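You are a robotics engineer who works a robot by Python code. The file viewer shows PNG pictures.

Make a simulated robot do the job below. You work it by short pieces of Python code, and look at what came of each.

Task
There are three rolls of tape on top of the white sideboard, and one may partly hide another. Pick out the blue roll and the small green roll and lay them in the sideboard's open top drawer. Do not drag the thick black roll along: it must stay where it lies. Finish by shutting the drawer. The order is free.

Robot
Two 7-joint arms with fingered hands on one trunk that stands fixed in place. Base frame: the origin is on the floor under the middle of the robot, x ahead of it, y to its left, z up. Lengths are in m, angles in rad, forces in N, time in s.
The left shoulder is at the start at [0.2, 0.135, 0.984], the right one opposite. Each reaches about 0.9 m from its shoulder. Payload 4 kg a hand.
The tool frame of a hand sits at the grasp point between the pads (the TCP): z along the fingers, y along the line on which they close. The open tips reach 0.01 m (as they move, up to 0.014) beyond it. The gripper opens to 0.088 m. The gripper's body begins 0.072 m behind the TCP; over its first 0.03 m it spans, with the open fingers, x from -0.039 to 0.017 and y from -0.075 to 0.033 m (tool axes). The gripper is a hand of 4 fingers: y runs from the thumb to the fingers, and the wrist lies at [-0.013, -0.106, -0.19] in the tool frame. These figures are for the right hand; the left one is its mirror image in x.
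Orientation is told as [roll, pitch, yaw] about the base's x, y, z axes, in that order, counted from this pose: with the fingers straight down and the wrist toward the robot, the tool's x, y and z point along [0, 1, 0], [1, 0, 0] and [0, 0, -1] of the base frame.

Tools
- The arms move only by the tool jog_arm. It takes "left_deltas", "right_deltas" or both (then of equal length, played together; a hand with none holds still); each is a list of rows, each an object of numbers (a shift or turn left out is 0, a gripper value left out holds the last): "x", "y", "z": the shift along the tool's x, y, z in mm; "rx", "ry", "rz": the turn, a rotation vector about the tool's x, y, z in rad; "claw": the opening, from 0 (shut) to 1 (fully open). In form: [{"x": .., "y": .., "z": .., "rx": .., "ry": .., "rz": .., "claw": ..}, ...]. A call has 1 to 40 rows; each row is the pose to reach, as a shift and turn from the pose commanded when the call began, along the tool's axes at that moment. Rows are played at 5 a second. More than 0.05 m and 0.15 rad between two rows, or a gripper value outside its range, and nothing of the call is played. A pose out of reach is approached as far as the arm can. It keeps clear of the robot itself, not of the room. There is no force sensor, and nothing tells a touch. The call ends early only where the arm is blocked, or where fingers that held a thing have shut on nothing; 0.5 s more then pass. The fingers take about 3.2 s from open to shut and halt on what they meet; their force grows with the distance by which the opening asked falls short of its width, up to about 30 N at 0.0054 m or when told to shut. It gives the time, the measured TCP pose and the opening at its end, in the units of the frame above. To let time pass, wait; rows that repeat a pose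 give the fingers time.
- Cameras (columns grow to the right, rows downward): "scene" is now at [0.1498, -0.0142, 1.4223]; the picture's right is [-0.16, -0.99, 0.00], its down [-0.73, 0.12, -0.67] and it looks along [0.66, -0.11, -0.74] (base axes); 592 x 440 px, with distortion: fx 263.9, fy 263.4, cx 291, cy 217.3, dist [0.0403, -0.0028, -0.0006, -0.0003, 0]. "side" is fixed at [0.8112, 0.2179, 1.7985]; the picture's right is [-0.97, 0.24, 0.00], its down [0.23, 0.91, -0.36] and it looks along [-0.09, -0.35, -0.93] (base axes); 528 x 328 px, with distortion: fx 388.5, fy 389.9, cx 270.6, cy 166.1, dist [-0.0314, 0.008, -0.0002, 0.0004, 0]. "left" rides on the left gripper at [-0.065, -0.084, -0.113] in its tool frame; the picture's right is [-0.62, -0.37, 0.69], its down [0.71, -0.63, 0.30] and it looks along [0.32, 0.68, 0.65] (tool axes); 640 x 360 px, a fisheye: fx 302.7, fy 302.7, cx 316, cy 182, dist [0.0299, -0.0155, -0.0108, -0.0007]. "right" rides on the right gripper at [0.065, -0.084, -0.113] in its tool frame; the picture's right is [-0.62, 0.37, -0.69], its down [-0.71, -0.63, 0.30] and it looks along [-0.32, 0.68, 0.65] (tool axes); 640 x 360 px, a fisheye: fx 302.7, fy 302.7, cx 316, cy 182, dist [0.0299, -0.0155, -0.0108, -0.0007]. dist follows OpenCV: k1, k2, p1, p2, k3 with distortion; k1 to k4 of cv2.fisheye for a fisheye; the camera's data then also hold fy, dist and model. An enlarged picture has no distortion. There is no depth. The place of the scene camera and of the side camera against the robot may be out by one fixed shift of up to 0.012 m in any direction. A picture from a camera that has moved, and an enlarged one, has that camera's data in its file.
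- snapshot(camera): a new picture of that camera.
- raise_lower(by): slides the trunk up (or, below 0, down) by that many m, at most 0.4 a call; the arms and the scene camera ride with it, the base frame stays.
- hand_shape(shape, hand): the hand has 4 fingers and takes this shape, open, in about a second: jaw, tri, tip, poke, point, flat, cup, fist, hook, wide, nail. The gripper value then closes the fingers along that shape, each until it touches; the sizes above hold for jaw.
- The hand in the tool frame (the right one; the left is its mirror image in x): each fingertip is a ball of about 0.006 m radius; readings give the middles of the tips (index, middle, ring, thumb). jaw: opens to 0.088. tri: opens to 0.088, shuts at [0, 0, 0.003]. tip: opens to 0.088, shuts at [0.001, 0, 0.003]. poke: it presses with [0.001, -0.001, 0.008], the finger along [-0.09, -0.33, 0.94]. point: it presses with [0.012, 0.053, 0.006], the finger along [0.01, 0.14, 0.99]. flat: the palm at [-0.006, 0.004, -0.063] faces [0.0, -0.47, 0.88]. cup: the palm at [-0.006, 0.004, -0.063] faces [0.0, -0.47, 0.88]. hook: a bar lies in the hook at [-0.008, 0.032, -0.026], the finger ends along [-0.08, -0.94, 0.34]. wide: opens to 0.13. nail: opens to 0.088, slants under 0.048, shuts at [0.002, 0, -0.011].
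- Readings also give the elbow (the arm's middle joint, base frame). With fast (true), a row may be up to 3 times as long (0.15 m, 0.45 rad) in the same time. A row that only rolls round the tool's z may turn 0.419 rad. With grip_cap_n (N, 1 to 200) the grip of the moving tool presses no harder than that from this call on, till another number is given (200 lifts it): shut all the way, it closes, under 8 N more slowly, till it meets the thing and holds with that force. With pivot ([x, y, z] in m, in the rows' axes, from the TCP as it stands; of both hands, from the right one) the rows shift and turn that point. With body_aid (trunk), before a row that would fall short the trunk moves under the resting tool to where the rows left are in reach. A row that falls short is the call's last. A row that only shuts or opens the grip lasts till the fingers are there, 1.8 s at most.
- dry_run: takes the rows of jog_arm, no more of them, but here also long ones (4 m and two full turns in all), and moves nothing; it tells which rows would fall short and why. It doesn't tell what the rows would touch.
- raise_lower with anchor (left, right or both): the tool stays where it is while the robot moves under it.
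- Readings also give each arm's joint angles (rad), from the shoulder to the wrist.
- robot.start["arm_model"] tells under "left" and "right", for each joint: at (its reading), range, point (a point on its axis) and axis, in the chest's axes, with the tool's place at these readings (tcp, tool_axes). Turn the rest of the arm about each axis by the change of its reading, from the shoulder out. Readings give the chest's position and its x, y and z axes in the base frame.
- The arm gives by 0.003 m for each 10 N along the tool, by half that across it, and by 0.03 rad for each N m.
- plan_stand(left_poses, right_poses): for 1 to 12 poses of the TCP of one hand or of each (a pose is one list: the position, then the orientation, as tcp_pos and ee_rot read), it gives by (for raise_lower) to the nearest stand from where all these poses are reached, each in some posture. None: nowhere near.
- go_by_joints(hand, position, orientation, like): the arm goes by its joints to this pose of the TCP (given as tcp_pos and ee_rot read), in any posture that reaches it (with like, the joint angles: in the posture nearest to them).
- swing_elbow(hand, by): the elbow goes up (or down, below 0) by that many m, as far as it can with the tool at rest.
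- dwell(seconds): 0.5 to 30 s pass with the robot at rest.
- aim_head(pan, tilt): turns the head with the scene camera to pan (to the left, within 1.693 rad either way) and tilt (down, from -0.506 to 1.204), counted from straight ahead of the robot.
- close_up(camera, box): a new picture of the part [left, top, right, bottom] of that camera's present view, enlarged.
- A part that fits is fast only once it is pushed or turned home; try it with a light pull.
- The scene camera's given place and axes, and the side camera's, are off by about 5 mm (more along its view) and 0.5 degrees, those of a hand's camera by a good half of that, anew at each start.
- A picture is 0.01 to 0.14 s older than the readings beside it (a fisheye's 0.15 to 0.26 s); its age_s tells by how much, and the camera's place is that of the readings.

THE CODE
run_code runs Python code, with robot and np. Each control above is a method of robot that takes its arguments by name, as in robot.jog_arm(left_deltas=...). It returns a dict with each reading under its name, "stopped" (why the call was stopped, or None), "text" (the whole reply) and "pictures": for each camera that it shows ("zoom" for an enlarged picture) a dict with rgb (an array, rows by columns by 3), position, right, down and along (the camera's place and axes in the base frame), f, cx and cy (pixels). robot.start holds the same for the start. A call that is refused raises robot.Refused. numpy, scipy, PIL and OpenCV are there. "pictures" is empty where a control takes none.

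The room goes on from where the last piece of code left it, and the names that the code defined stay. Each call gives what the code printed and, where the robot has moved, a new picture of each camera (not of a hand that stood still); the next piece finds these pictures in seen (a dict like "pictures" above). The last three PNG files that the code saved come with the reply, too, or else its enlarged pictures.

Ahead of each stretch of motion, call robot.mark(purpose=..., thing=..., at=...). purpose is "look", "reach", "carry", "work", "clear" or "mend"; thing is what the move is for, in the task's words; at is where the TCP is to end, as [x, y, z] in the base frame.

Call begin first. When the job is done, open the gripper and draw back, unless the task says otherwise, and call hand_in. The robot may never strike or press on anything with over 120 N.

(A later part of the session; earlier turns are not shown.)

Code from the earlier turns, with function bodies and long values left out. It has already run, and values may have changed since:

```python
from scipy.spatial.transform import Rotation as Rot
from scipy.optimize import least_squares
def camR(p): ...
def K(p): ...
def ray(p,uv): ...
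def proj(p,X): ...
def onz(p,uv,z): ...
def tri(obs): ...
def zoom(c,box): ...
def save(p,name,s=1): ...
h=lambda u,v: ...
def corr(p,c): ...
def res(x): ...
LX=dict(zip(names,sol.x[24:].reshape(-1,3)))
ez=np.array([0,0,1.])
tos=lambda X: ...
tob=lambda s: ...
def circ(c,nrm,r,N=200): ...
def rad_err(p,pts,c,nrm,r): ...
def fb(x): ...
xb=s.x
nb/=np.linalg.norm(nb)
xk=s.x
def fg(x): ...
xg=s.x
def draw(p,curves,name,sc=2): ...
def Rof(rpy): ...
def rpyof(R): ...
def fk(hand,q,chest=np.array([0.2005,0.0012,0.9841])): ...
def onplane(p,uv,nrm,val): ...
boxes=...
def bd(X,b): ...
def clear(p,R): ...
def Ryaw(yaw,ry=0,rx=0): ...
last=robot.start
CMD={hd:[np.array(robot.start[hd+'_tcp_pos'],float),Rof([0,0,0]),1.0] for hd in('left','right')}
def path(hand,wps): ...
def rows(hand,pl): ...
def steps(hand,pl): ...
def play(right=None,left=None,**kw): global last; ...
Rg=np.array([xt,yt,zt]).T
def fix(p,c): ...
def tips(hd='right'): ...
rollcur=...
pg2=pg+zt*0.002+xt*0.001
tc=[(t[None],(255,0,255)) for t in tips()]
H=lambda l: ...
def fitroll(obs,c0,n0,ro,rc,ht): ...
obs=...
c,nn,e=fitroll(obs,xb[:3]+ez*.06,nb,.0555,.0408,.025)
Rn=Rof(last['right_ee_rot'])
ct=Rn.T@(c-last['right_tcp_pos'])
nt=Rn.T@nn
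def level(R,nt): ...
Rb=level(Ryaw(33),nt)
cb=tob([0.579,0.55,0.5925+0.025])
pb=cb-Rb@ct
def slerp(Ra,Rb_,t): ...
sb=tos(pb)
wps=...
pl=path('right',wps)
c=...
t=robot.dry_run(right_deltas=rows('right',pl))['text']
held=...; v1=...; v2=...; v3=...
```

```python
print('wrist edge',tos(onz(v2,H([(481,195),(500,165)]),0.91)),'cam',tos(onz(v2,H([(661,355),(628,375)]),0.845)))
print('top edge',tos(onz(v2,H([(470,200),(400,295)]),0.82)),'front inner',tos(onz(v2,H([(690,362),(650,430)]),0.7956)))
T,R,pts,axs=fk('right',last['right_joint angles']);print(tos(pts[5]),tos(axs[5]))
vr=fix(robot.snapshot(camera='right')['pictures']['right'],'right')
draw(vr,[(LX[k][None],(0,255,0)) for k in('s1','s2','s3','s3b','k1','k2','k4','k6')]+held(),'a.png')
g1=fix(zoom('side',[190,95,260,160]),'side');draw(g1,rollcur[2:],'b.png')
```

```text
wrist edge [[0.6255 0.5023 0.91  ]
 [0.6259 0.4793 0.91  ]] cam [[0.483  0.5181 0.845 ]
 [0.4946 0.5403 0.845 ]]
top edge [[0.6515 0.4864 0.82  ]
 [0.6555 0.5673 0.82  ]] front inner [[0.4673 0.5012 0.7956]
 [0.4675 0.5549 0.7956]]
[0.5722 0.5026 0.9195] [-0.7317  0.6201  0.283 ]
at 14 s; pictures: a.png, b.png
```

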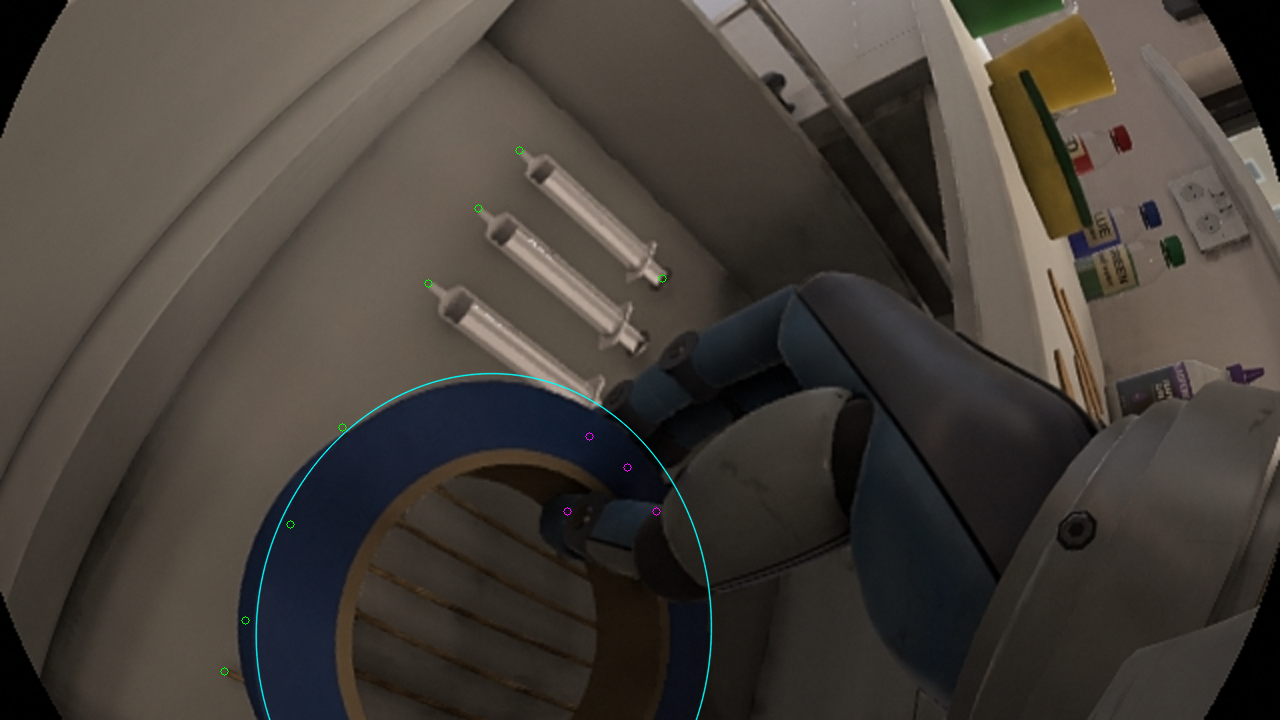

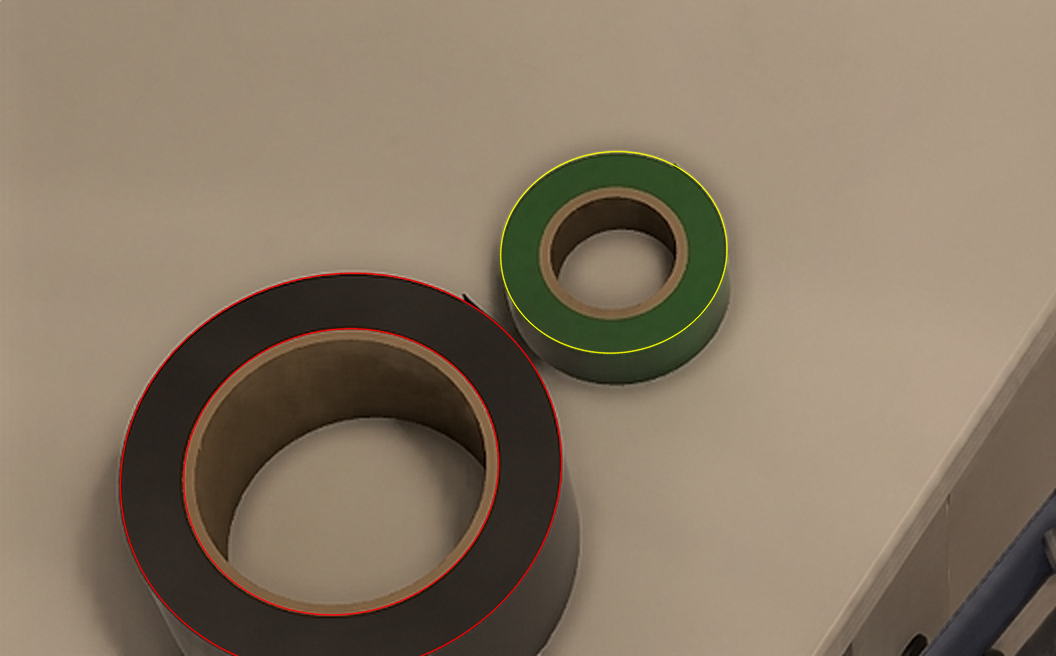

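```python
pb2=pb-ez*0.0015
pl=path('right',[(6,pb2+ez*0.018,Rb,0),(4,pb2,Rb,0)]);print(steps('right',pl))
r=play(right=pl)
vr=fix(robot.snapshot(camera='right')['pictures']['right'],'right')
lm=[(LX[k][None],(0,255,0)) for k in('s1','s2','s3','s3b','k1','k2','k4','k6','k2b','k4b','k6b','fro','fri','knob')]
draw(vr,lm+held(),'a.png')
v1=fix(zoom('left',[470,90,570,190]),'left');v2=fix(zoom('side',[200,170,330,290]),'side')
draw(v1,lm+held(),'b.png');draw(v2,lm+held(),'c.png')
```

```text
(np.float64(0.022715751118286356), 2.086970905220149e-17)
right err mm [-1.0441 -1.1019  1.2341] rot [-0.0017 -0.0043 -0.0034]
stopped None
clock: 16.6
left_tcp_pos: [0.6219, 0.1812, 1.1193]
left_ee_rot: [-0.001, 0.001, 0.0]
left_opening: 0.0873
left_shape: jaw
left_fingertips: [[-0.0042, 0.0489, 0.0024], [0.0082, 0.0502, 0.0034], [0.0224, 0.0498, 0.0], [0.0, -0.0505, 0.001]]
left_joint angles: [0.124, -0.103, -0.058, 1.902, 0.159, 0.71, -0.269]
left_elbow: [0.1976, 0.1355, 1.3442]
right_tcp_pos: [0.8375, 0.0062, 0.605]
right_ee_rot: [-0.014, 0.065, 0.572]
right_opening: 0.0081
right_shape: jaw
right_fingertips: [[0.0046, 0.0073, 0.0033], [-0.0097, 0.0089, 0.0025], [-0.0235, 0.0038, 0.0002], [0.0, -0.0149, 0.002]]
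right_joint angles: [0.035, 1.326, 0.318, 1.237, 0.005, 0.087, -0.618]
right_elbow: [0.5584, -0.1357, 1.0369]
right joints allow a turn about the tool's z of: [1.745, -0.873]
trunk travel left (down, up): [-0.439, 0.331]
chest position: [0.201, 0.0012, 0.9841]
chest axes: [[1.0, 0.0, -0.0015], [0.0, 1.0, -0.0001], [0.0015, 0.0001, 1.0]]
head pan, tilt: [-0.159, 0.833]
at 17 s; pictures: scene, right, side, a.png, b.png, c.png
```

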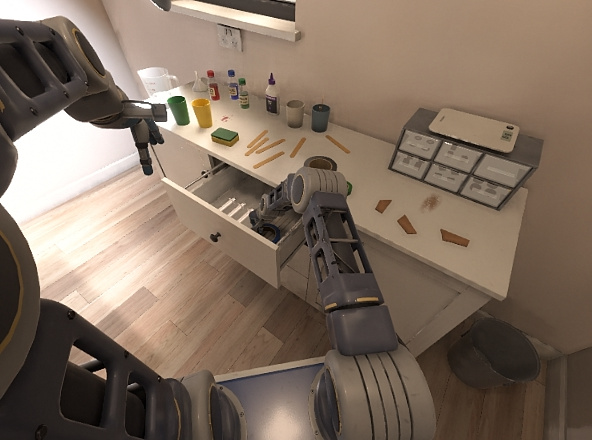

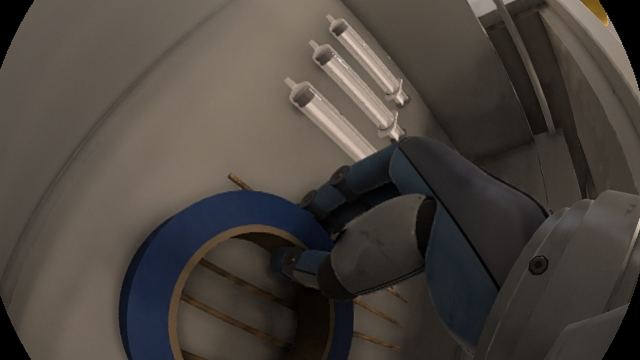

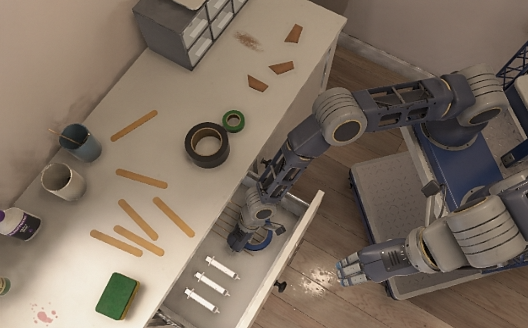

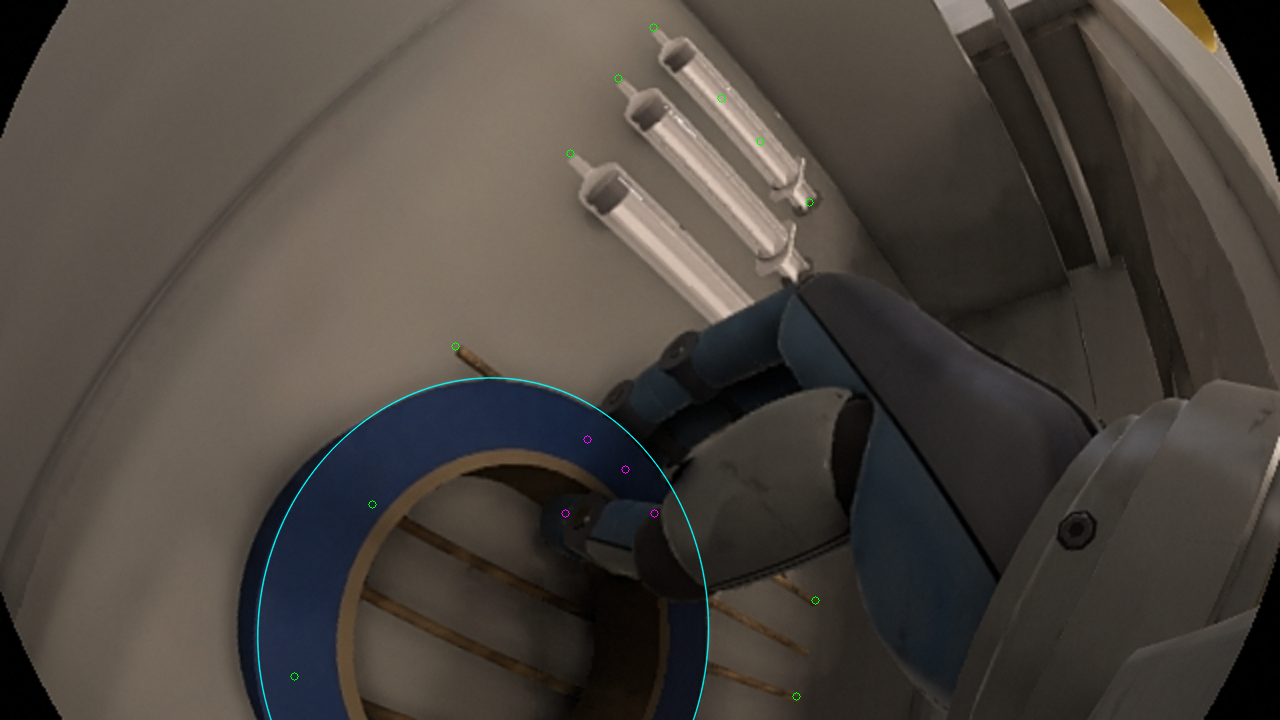

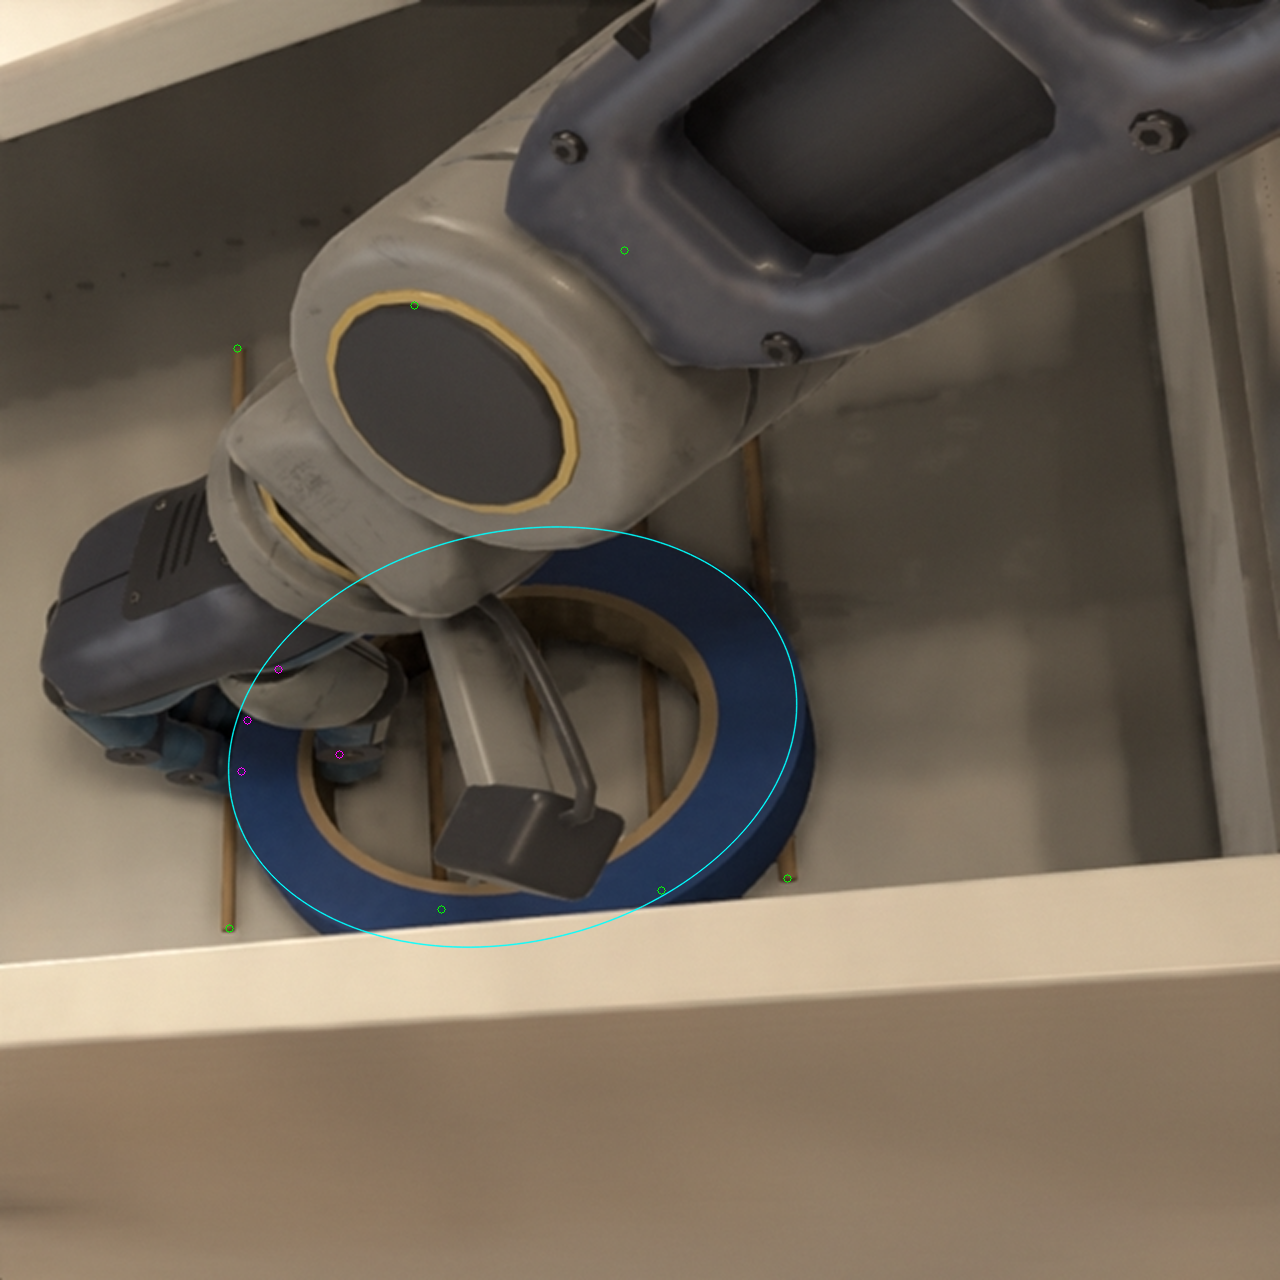

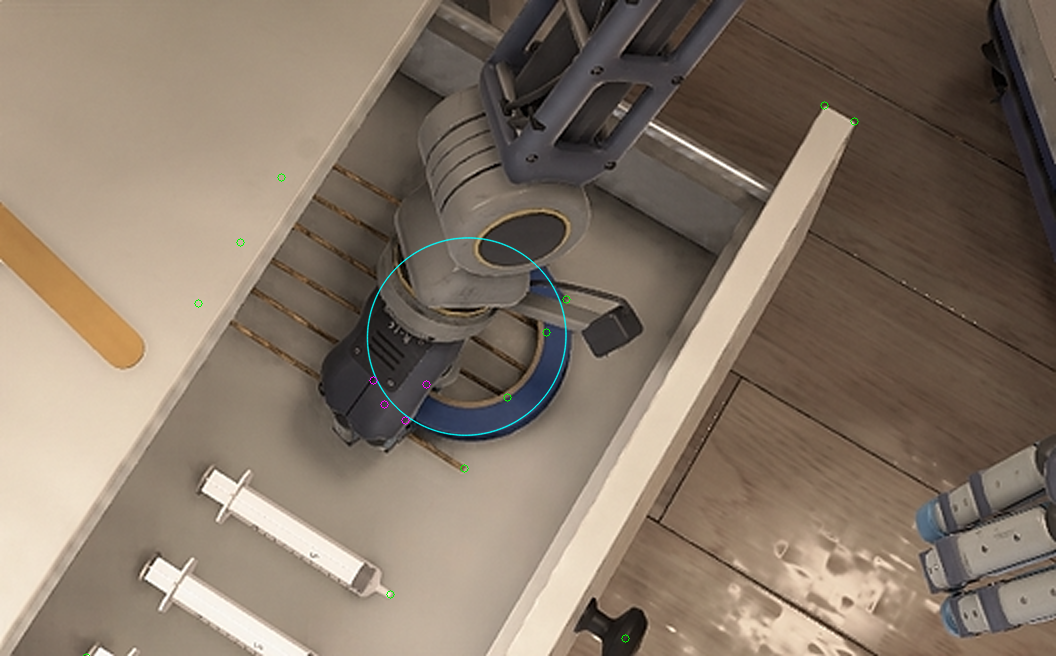

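```python
sb=tos(pb2);pout=tob([sb[0]-0.004,sb[1],0.865])
robot.mark(purpose='clear',thing='blue roll',at=[float(a) for a in pout])
pl=[(pb2,Rb,0.42)]
keep=CMD['right'];CMD['right']=[pb2,Rb,0.42]
pl+=path('right',[(3,pb2+ez*0.035,Rb,0.42),(9,pout,Rb,0.5)]);CMD['right']=keep
print(steps('right',pl))
r=play(right=pl)
v1=fix(zoom('left',[440,70,590,200]),'left');v2=fix(zoom('side',[200,170,330,290]),'side');v3=fix(zoom('scene',[190,150,340,270]),'scene')
tg=[(circ(cb,ez,.0555),(255,255,0))]
draw(v1,lm+tg,'a.png');draw(v2,lm+tg,'b.png');draw(v3,lm+tg,'c.png')
```

```text
(np.float64(0.034210821342181744), 3.099108814503132e-17)
right err mm [-1.0157  0.0697  0.3   ] rot [-0.003  -0.0004 -0.0024]
stopped None
clock: 20.5
left_tcp_pos: [0.622, 0.1812, 1.1191]
left_ee_rot: [-0.001, 0.001, 0.0]
left_opening: 0.0873
left_shape: jaw
left_fingertips: [[-0.0042, 0.0489, 0.0024], [0.0082, 0.0502, 0.0034], [0.0224, 0.0498, 0.0], [0.0, -0.0505, 0.001]]
left_joint angles: [0.124, -0.103, -0.058, 1.902, 0.159, 0.712, -0.269]
left_elbow: [0.1976, 0.1355, 1.3442]
right_tcp_pos: [0.8347, 0.0102, 0.8653]
right_ee_rot: [-0.013, 0.069, 0.573]
right_opening: 0.0427
right_shape: jaw
right_fingertips: [[0.005, 0.027, 0.003], [-0.0106, 0.0282, 0.0028], [-0.0234, 0.0278, 0.0008], [-0.0002, -0.0284, 0.002]]
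right_joint angles: [0.023, 0.806, 0.291, 1.381, 0.045, 0.442, -0.49]
right_elbow: [0.485, -0.1301, 1.2085]
right joints allow a turn about the tool's z of: [2.094, -1.047]
trunk travel left (down, up): [-0.439, 0.331]
chest position: [0.201, 0.0012, 0.984]
chest axes: [[1.0, 0.0, -0.0015], [0.0, 1.0, -0.0001], [0.0015, 0.0001, 1.0]]
head pan, tilt: [-0.159, 0.833]
at 20 s; pictures: scene, right, side, a.png, b.png, c.png
```

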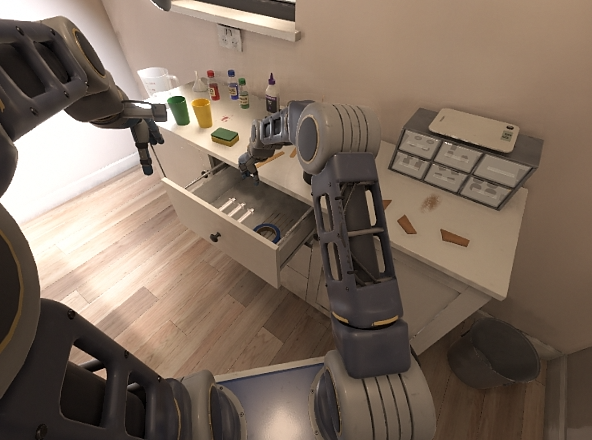

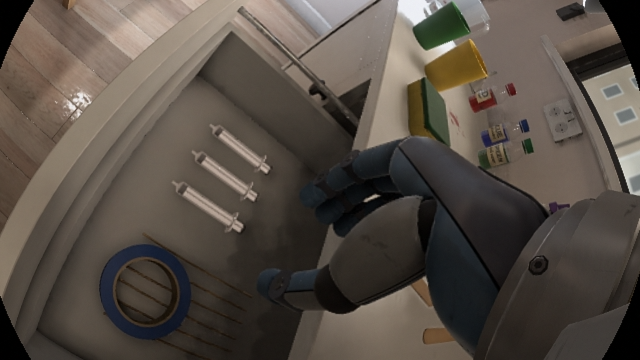

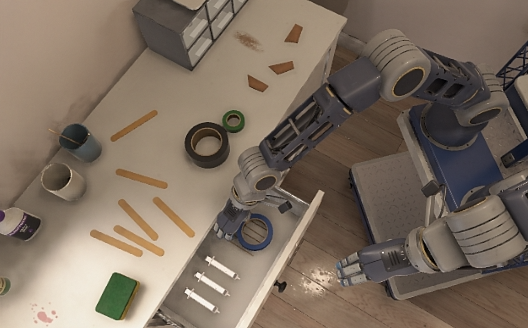

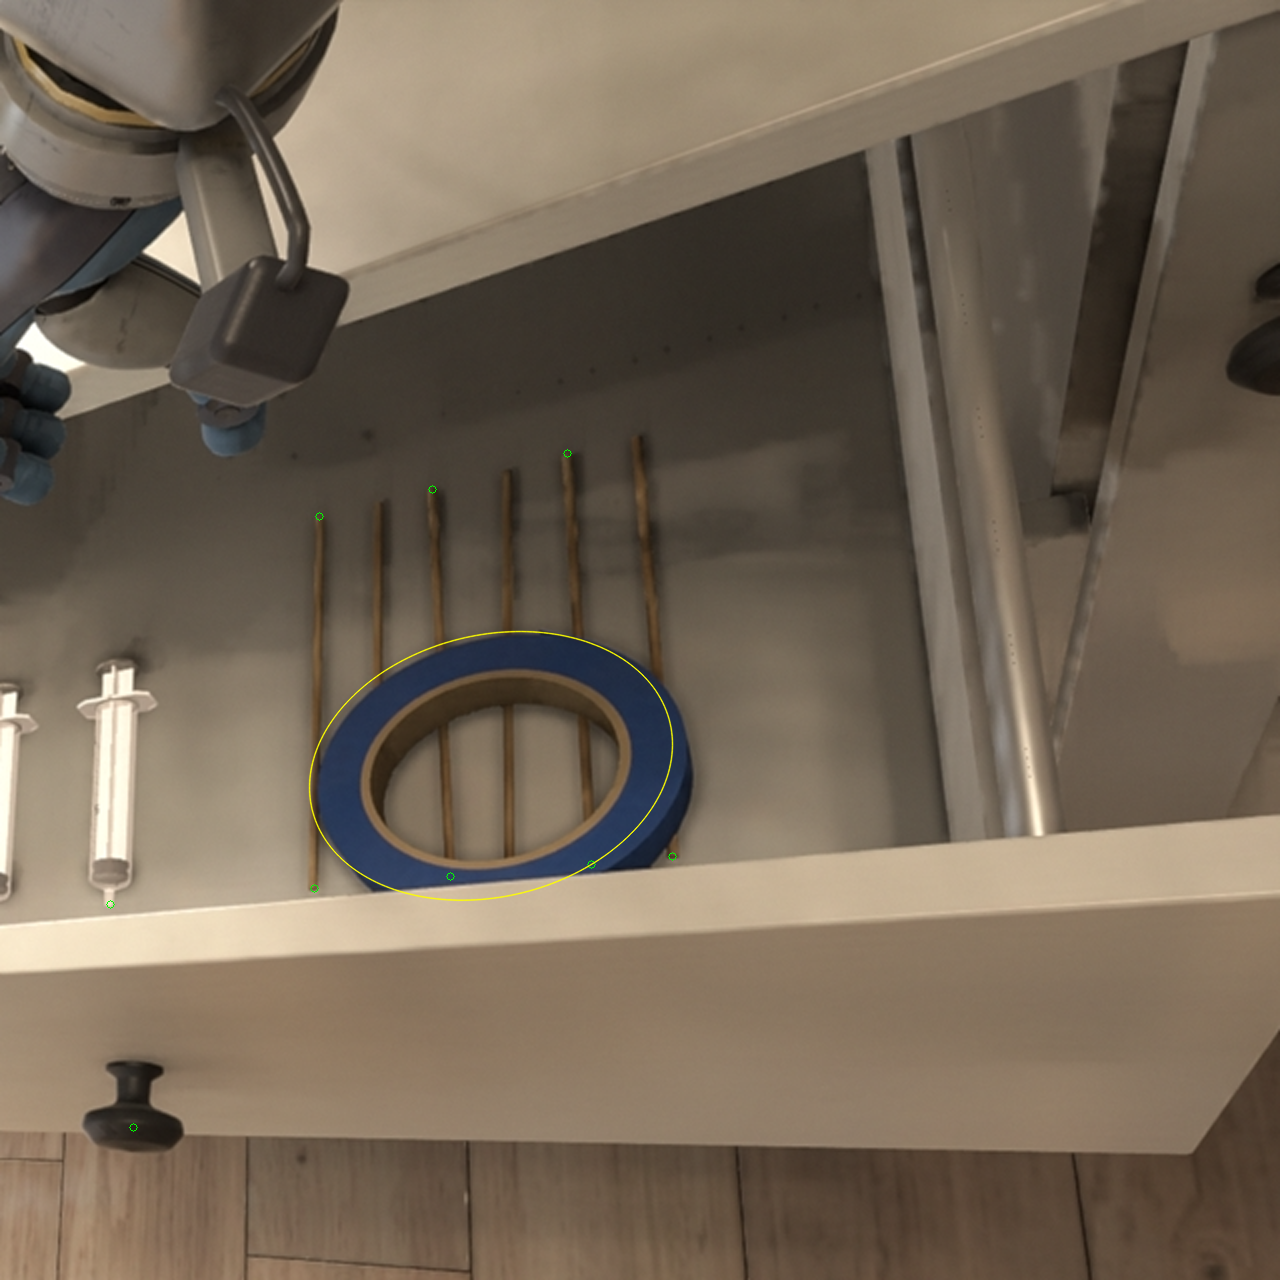

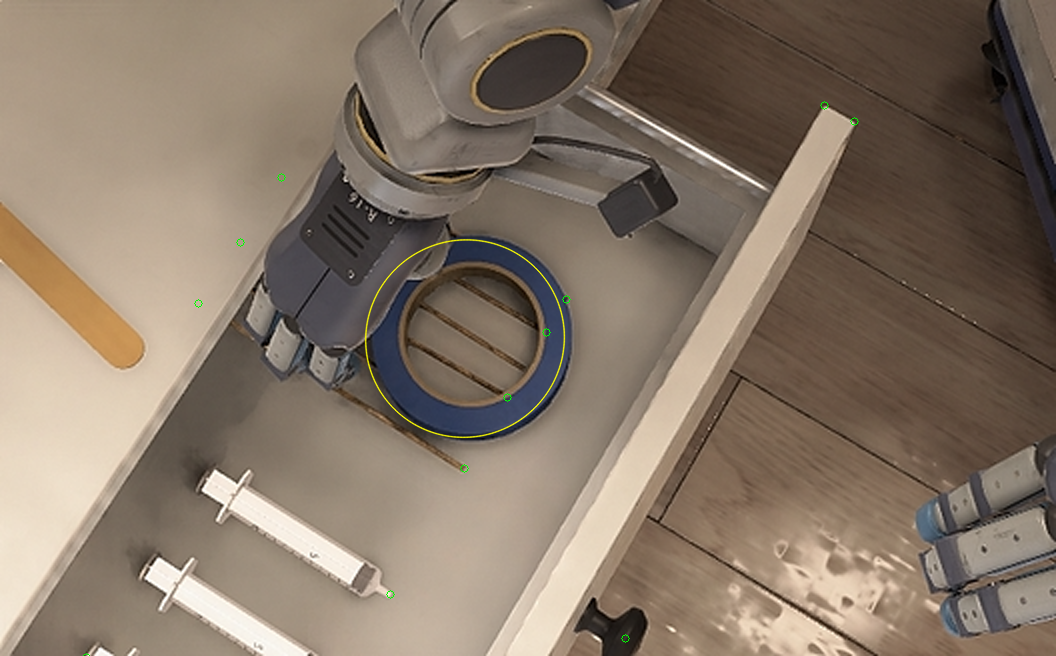

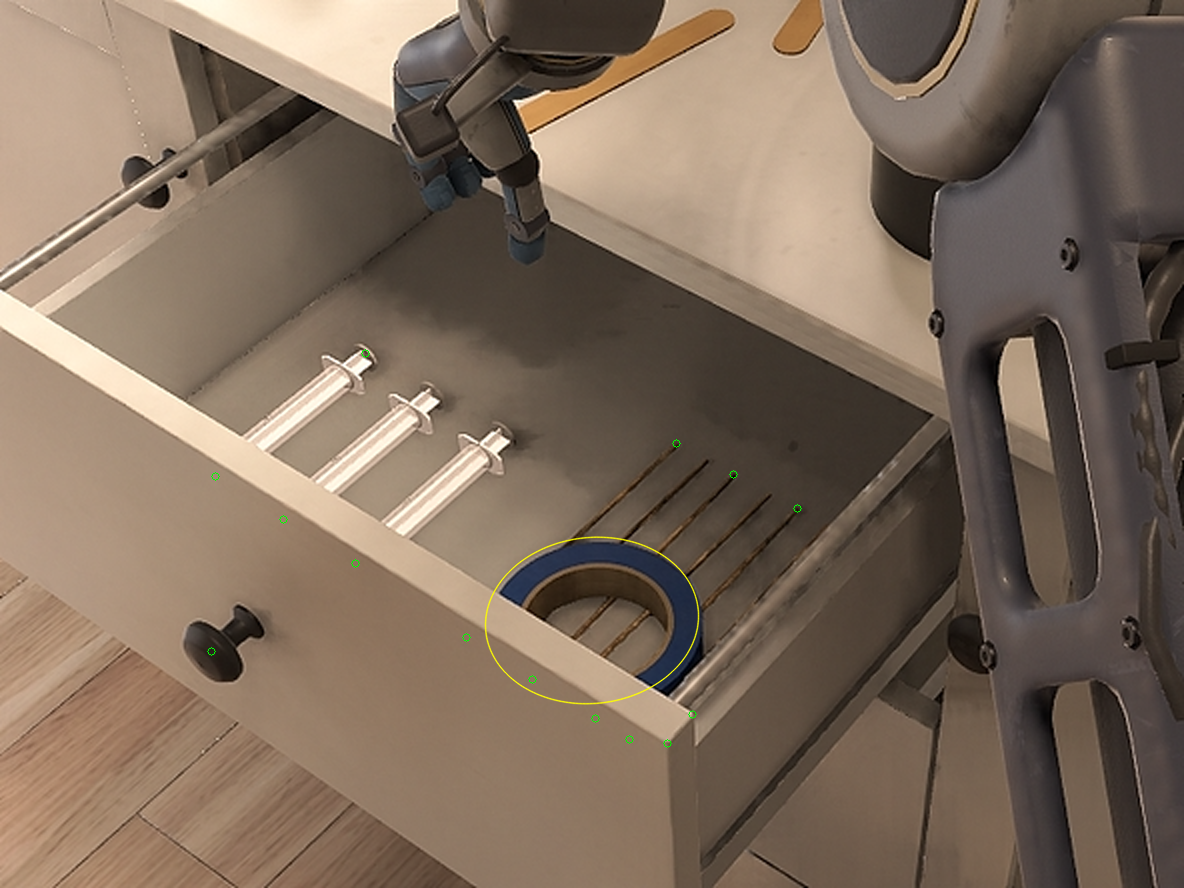

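```python
Rq=Ryaw(-28);cg=np.array([xg[0],xg[1],0.8335]);pq=cg+Rq[:,0]*0.003+np.array([0.0008,0,0])
sq=tos(pq);Rc=CMD['right'][1]
wps=[(6,tob([0.665,0.455,0.915]),slerp(Rc,Rq,.55),0.8),(6,tob([sq[0]-0.002,sq[1]+0.002,0.89]),Rq,0.93),(6,pq,Rq,0.93)]
pl=path('right',wps);print(steps('right',pl))
ft=np.array([[0.005,0.047,0.003],[-0.023,0.047,0],[0,-0.047,0.002],[0.01,0.047,-0.03]])
def dblack(X):
    dr=np.linalg.norm(X[:,:2]-xk[:2],axis=1)-0.057;dz=X[:,2]-0.868
    return (np.hypot(np.maximum(dr,0),np.maximum(dz,0))-0.008).min()
db=[round(float(dblack(p+ft@R.T)),3) for p,R,c in pl];print(db)
t=robot.dry_run(right_deltas=rows('right',pl))['text'];print(t)
if 'every row is in reach' in t and min(db)>0.012:
    robot.mark(purpose='reach',thing='small green roll',at=[float(a) for a in pq])
    r=play(right=pl)
    tc=[(t[None],(255,0,255)) for t in tips()]
    v1=fix(robot.snapshot(camera='right')['pictures']['right'],'right');v2=fix(zoom('side',[175,70,285,180]),'side');v3=fix(zoom('scene',[290,130,390,220]),'scene')
    draw(v1,rollcur[2:]+tc,'a.png');draw(v2,rollcur[2:]+tc,'b.png');draw(v3,rollcur[2:]+tc,'c.png')
```

```text
(np.float64(0.03819077885014834), 0.12900866172468262)
[0.155, 0.141, 0.11, 0.074, 0.048, 0.039, 0.034, 0.031, 0.027, 0.022, 0.022, 0.023, 0.019, 0.017, 0.018, 0.015, 0.013, 0.014]
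every row is in reach
right fingertips at the last pose, as now bent (base frame): [[0.81, -0.296, 0.83], [0.804, -0.31, 0.831], [0.798, -0.322, 0.834], [0.759, -0.275, 0.832]]
right err mm [-0.1364 -0.4887 -0.2   ] rot [-0.0009  0.0005 -0.0013]
stopped None
clock: 24.4
left_tcp_pos: [0.622, 0.181, 1.1192]
left_ee_rot: [-0.001, 0.001, 0.0]
left_opening: 0.0873
left_shape: jaw
left_fingertips: [[-0.0042, 0.0489, 0.0024], [0.0082, 0.0502, 0.0034], [0.0224, 0.0498, 0.0], [0.0, -0.0505, 0.001]]
left_joint angles: [0.124, -0.103, -0.058, 1.902, 0.159, 0.71, -0.269]
left_elbow: [0.1976, 0.1355, 1.3442]
right_tcp_pos: [0.7851, -0.2882, 0.8333]
right_ee_rot: [-0.001, 0.0, -0.49]
right_opening: 0.0812
right_shape: jaw
right_fingertips: [[0.0054, 0.0462, 0.0038], [-0.0091, 0.048, 0.0049], [-0.0235, 0.047, 0.002], [0.0002, -0.0468, 0.0022]]
right_joint angles: [0.009, 0.71, -0.311, 1.73, 0.162, 0.101, 0.15]
right_elbow: [0.4616, -0.1468, 1.2328]
right joints allow a turn about the tool's z of: [2.094, -2.443]
trunk travel left (down, up): [-0.439, 0.331]
chest position: [0.2009, 0.001, 0.984]
chest axes: [[1.0, 0.0, -0.0015], [0.0, 1.0, 0.0001], [0.0015, -0.0001, 1.0]]
head pan, tilt: [-0.159, 0.833]
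at 24 s; pictures: scene, right, side, a.png, b.png, c.png
```

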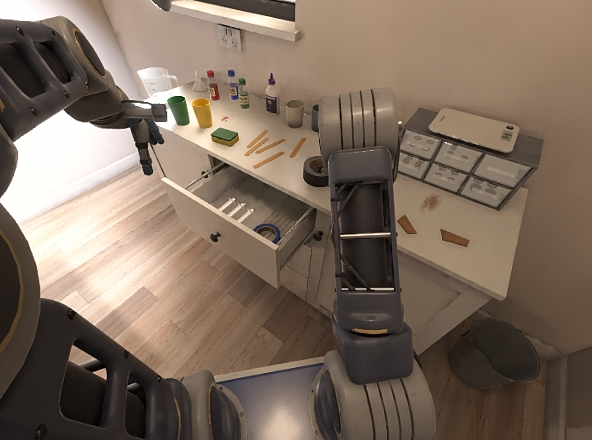

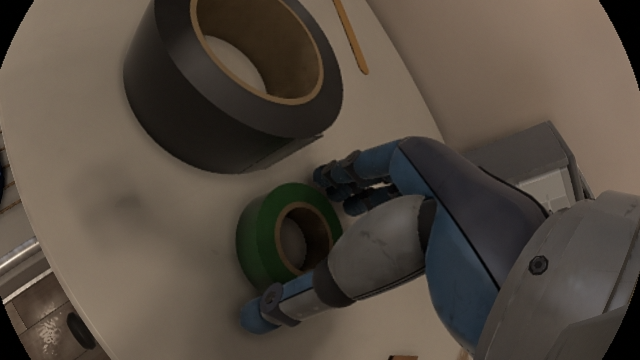

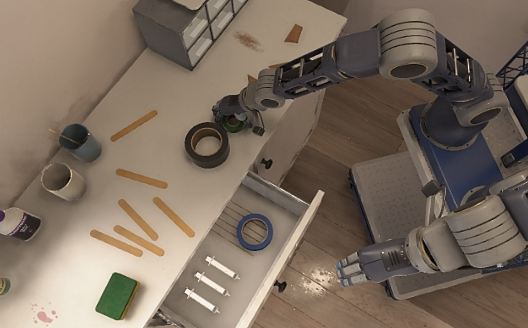

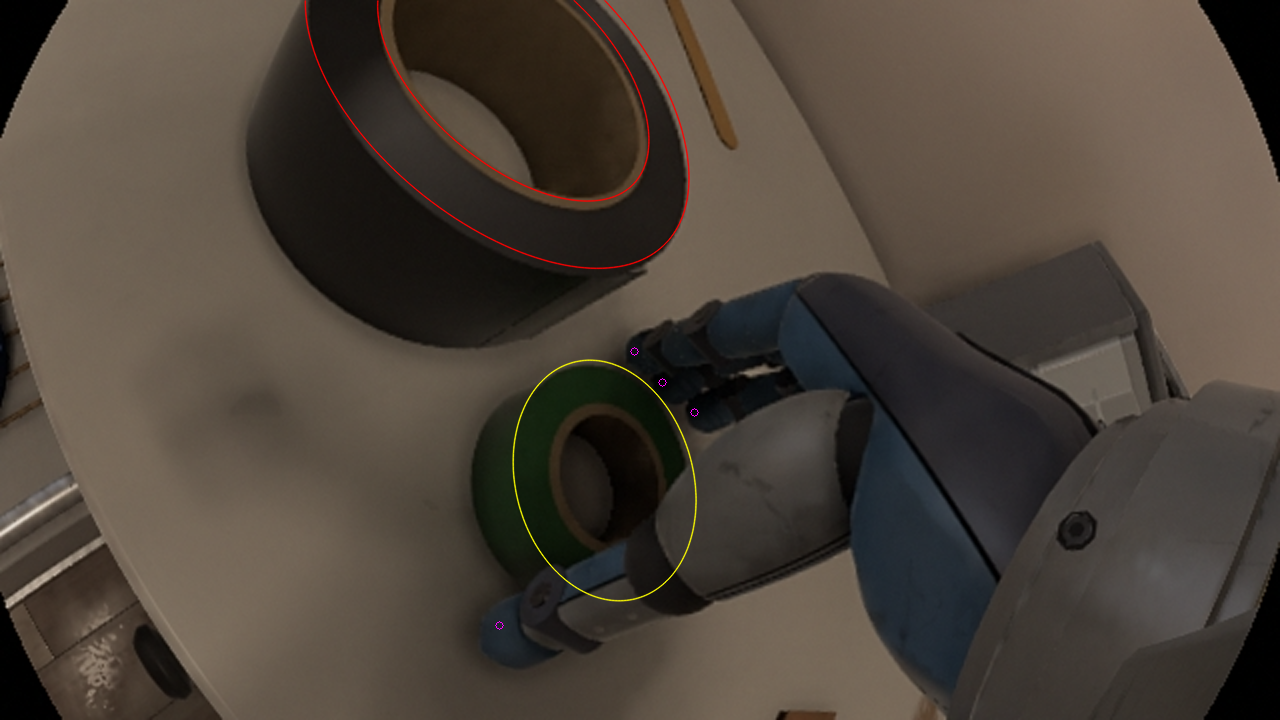

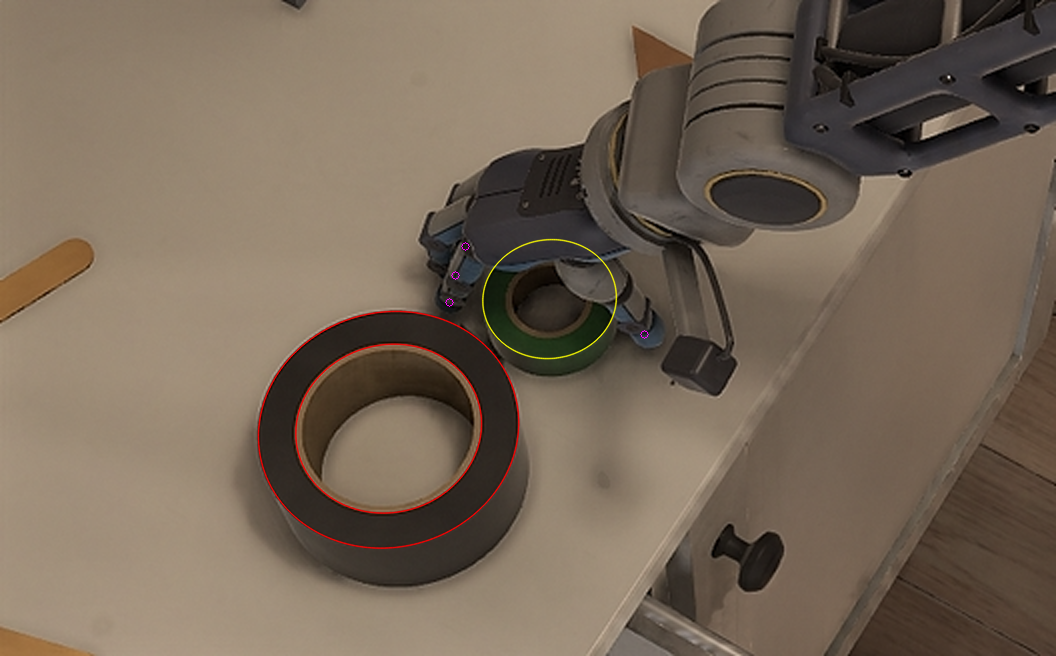

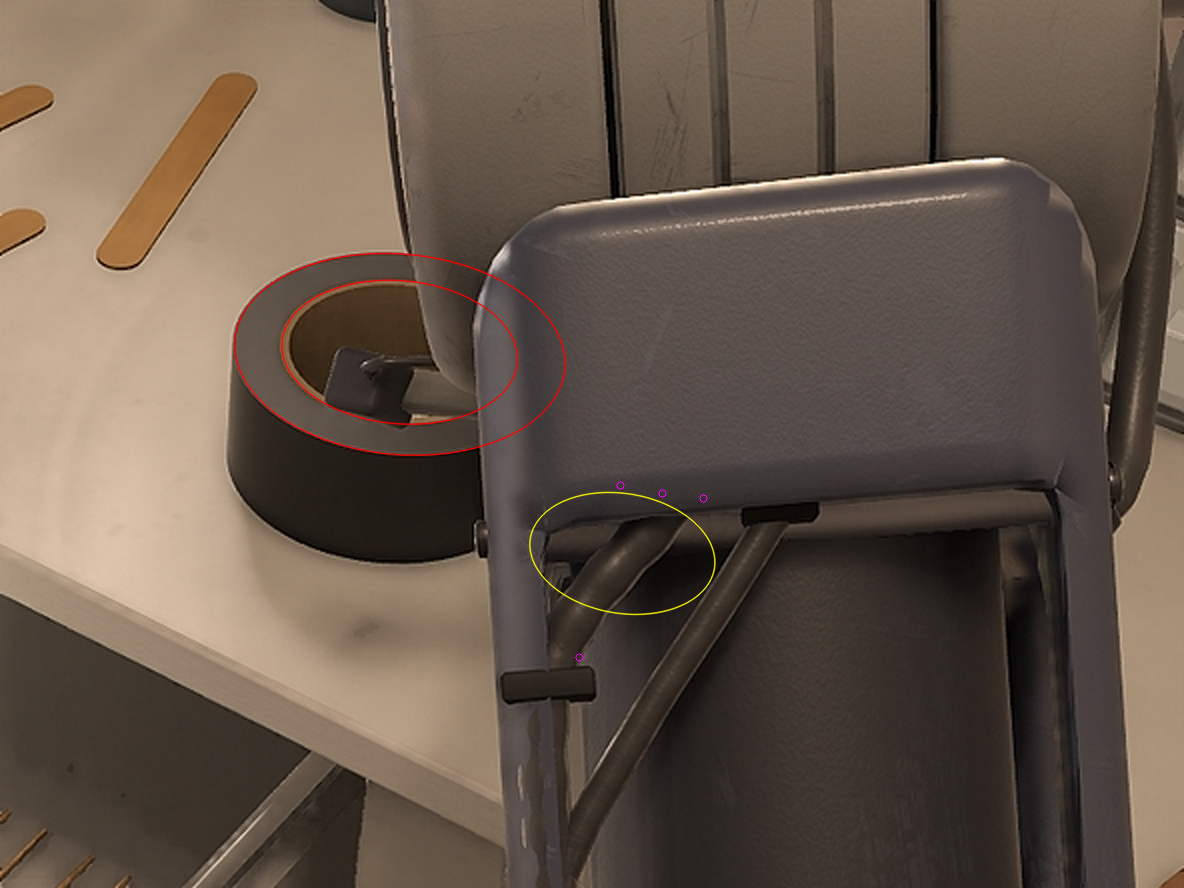

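```python
r=play(right=[(pq,Rq,0.0)],grip_cap_n=12)
if 0.045<r['right_opening']<0.068:
    robot.mark(purpose='carry',thing='small green roll',at=[float(a) for a in tob([0.523,0.649,0.603])])
    r=play(right=path('right',[(6,pq+ez*0.07,Rq,0.0)]))
tc=[(t[None],(255,0,255)) for t in tips()]
v1=fix(robot.snapshot(camera='right')['pictures']['right'],'right');v2=fix(zoom('side',[185,70,275,160]),'side');v3=fix(zoom('left',[540,0,620,40]),'left')
gc=[(circ(xg[:3]+ez*.07,ez,xg[3]),(255,255,0))]
draw(v1,rollcur[2:4]+gc+tc,'a.png');draw(v2,rollcur[2:4]+gc+tc,'b.png');draw(v3,rollcur[2:4]+gc+tc,'c.png')
```

```text
right err mm [-0.1364 -0.2887 -0.1   ] rot [-0.0009  0.0005 -0.0013]
stopped None
clock: 26.1
left_tcp_pos: [0.622, 0.181, 1.1192]
left_ee_rot: [-0.001, 0.001, 0.0]
left_opening: 0.0873
left_shape: jaw
left_fingertips: [[-0.0042, 0.0489, 0.0024], [0.0082, 0.0502, 0.0034], [0.0224, 0.0498, 0.0], [0.0, -0.0505, 0.001]]
left_joint angles: [0.124, -0.103, -0.058, 1.902, 0.159, 0.71, -0.269]
left_elbow: [0.1976, 0.1355, 1.3442]
right_tcp_pos: [0.7851, -0.288, 0.8334]
right_ee_rot: [-0.001, 0.0, -0.49]
right_opening: 0.0559
right_shape: jaw
right_fingertips: [[0.0052, 0.0352, 0.0032], [-0.0083, 0.0345, 0.0031], [-0.0234, 0.0303, 0.0019], [0.0001, -0.0329, 0.0028]]
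right_joint angles: [0.009, 0.709, -0.311, 1.73, 0.162, 0.101, 0.15]
right_elbow: [0.4628, -0.1486, 1.2379]
right joints allow a turn about the tool's z of: [2.094, -2.443]
trunk travel left (down, up): [-0.439, 0.331]
chest position: [0.2009, 0.0011, 0.9841]
chest axes: [[1.0, 0.0, -0.0015], [0.0, 1.0, 0.0], [0.0015, 0.0, 1.0]]
head pan, tilt: [-0.159, 0.833]
right err mm [-2.0364 -0.4887  0.    ] rot [ 0.0001  0.0022 -0.0013]
stopped None
clock: 27.7
left_tcp_pos: [0.622, 0.181, 1.1192]
left_ee_rot: [-0.001, 0.001, 0.0]
left_opening: 0.0873
left_shape: jaw
left_fingertips: [[-0.0042, 0.0489, 0.0024], [0.0082, 0.0502, 0.0034], [0.0224, 0.0498, 0.0], [0.0, -0.0505, 0.001]]
left_joint angles: [0.124, -0.103, -0.058, 1.902, 0.159, 0.71, -0.269]
left_elbow: [0.1976, 0.1355, 1.3442]
right_tcp_pos: [0.7832, -0.2882, 0.9035]
right_ee_rot: [-0.001, 0.002, -0.49]
right_opening: 0.056
right_shape: jaw
right_fingertips: [[0.0052, 0.0352, 0.0032], [-0.0083, 0.0345, 0.0031], [-0.0234, 0.0303, 0.0019], [0.0001, -0.0329, 0.0028]]
right_joint angles: [-0.033, 0.595, -0.37, 1.688, 0.14, 0.264, 0.155]
right_elbow: [0.4313, -0.1411, 1.2641]
right joints allow a turn about the tool's z of: [2.094, -2.269]
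trunk travel left (down, up): [-0.439, 0.331]
chest position: [0.2009, 0.0011, 0.9841]
chest axes: [[1.0, 0.0, -0.0014], [0.0, 1.0, 0.0], [0.0014, 0.0, 1.0]]
head pan, tilt: [-0.159, 0.833]
at 28 s; pictures: scene, right, side, a.png, b.png, c.png
```

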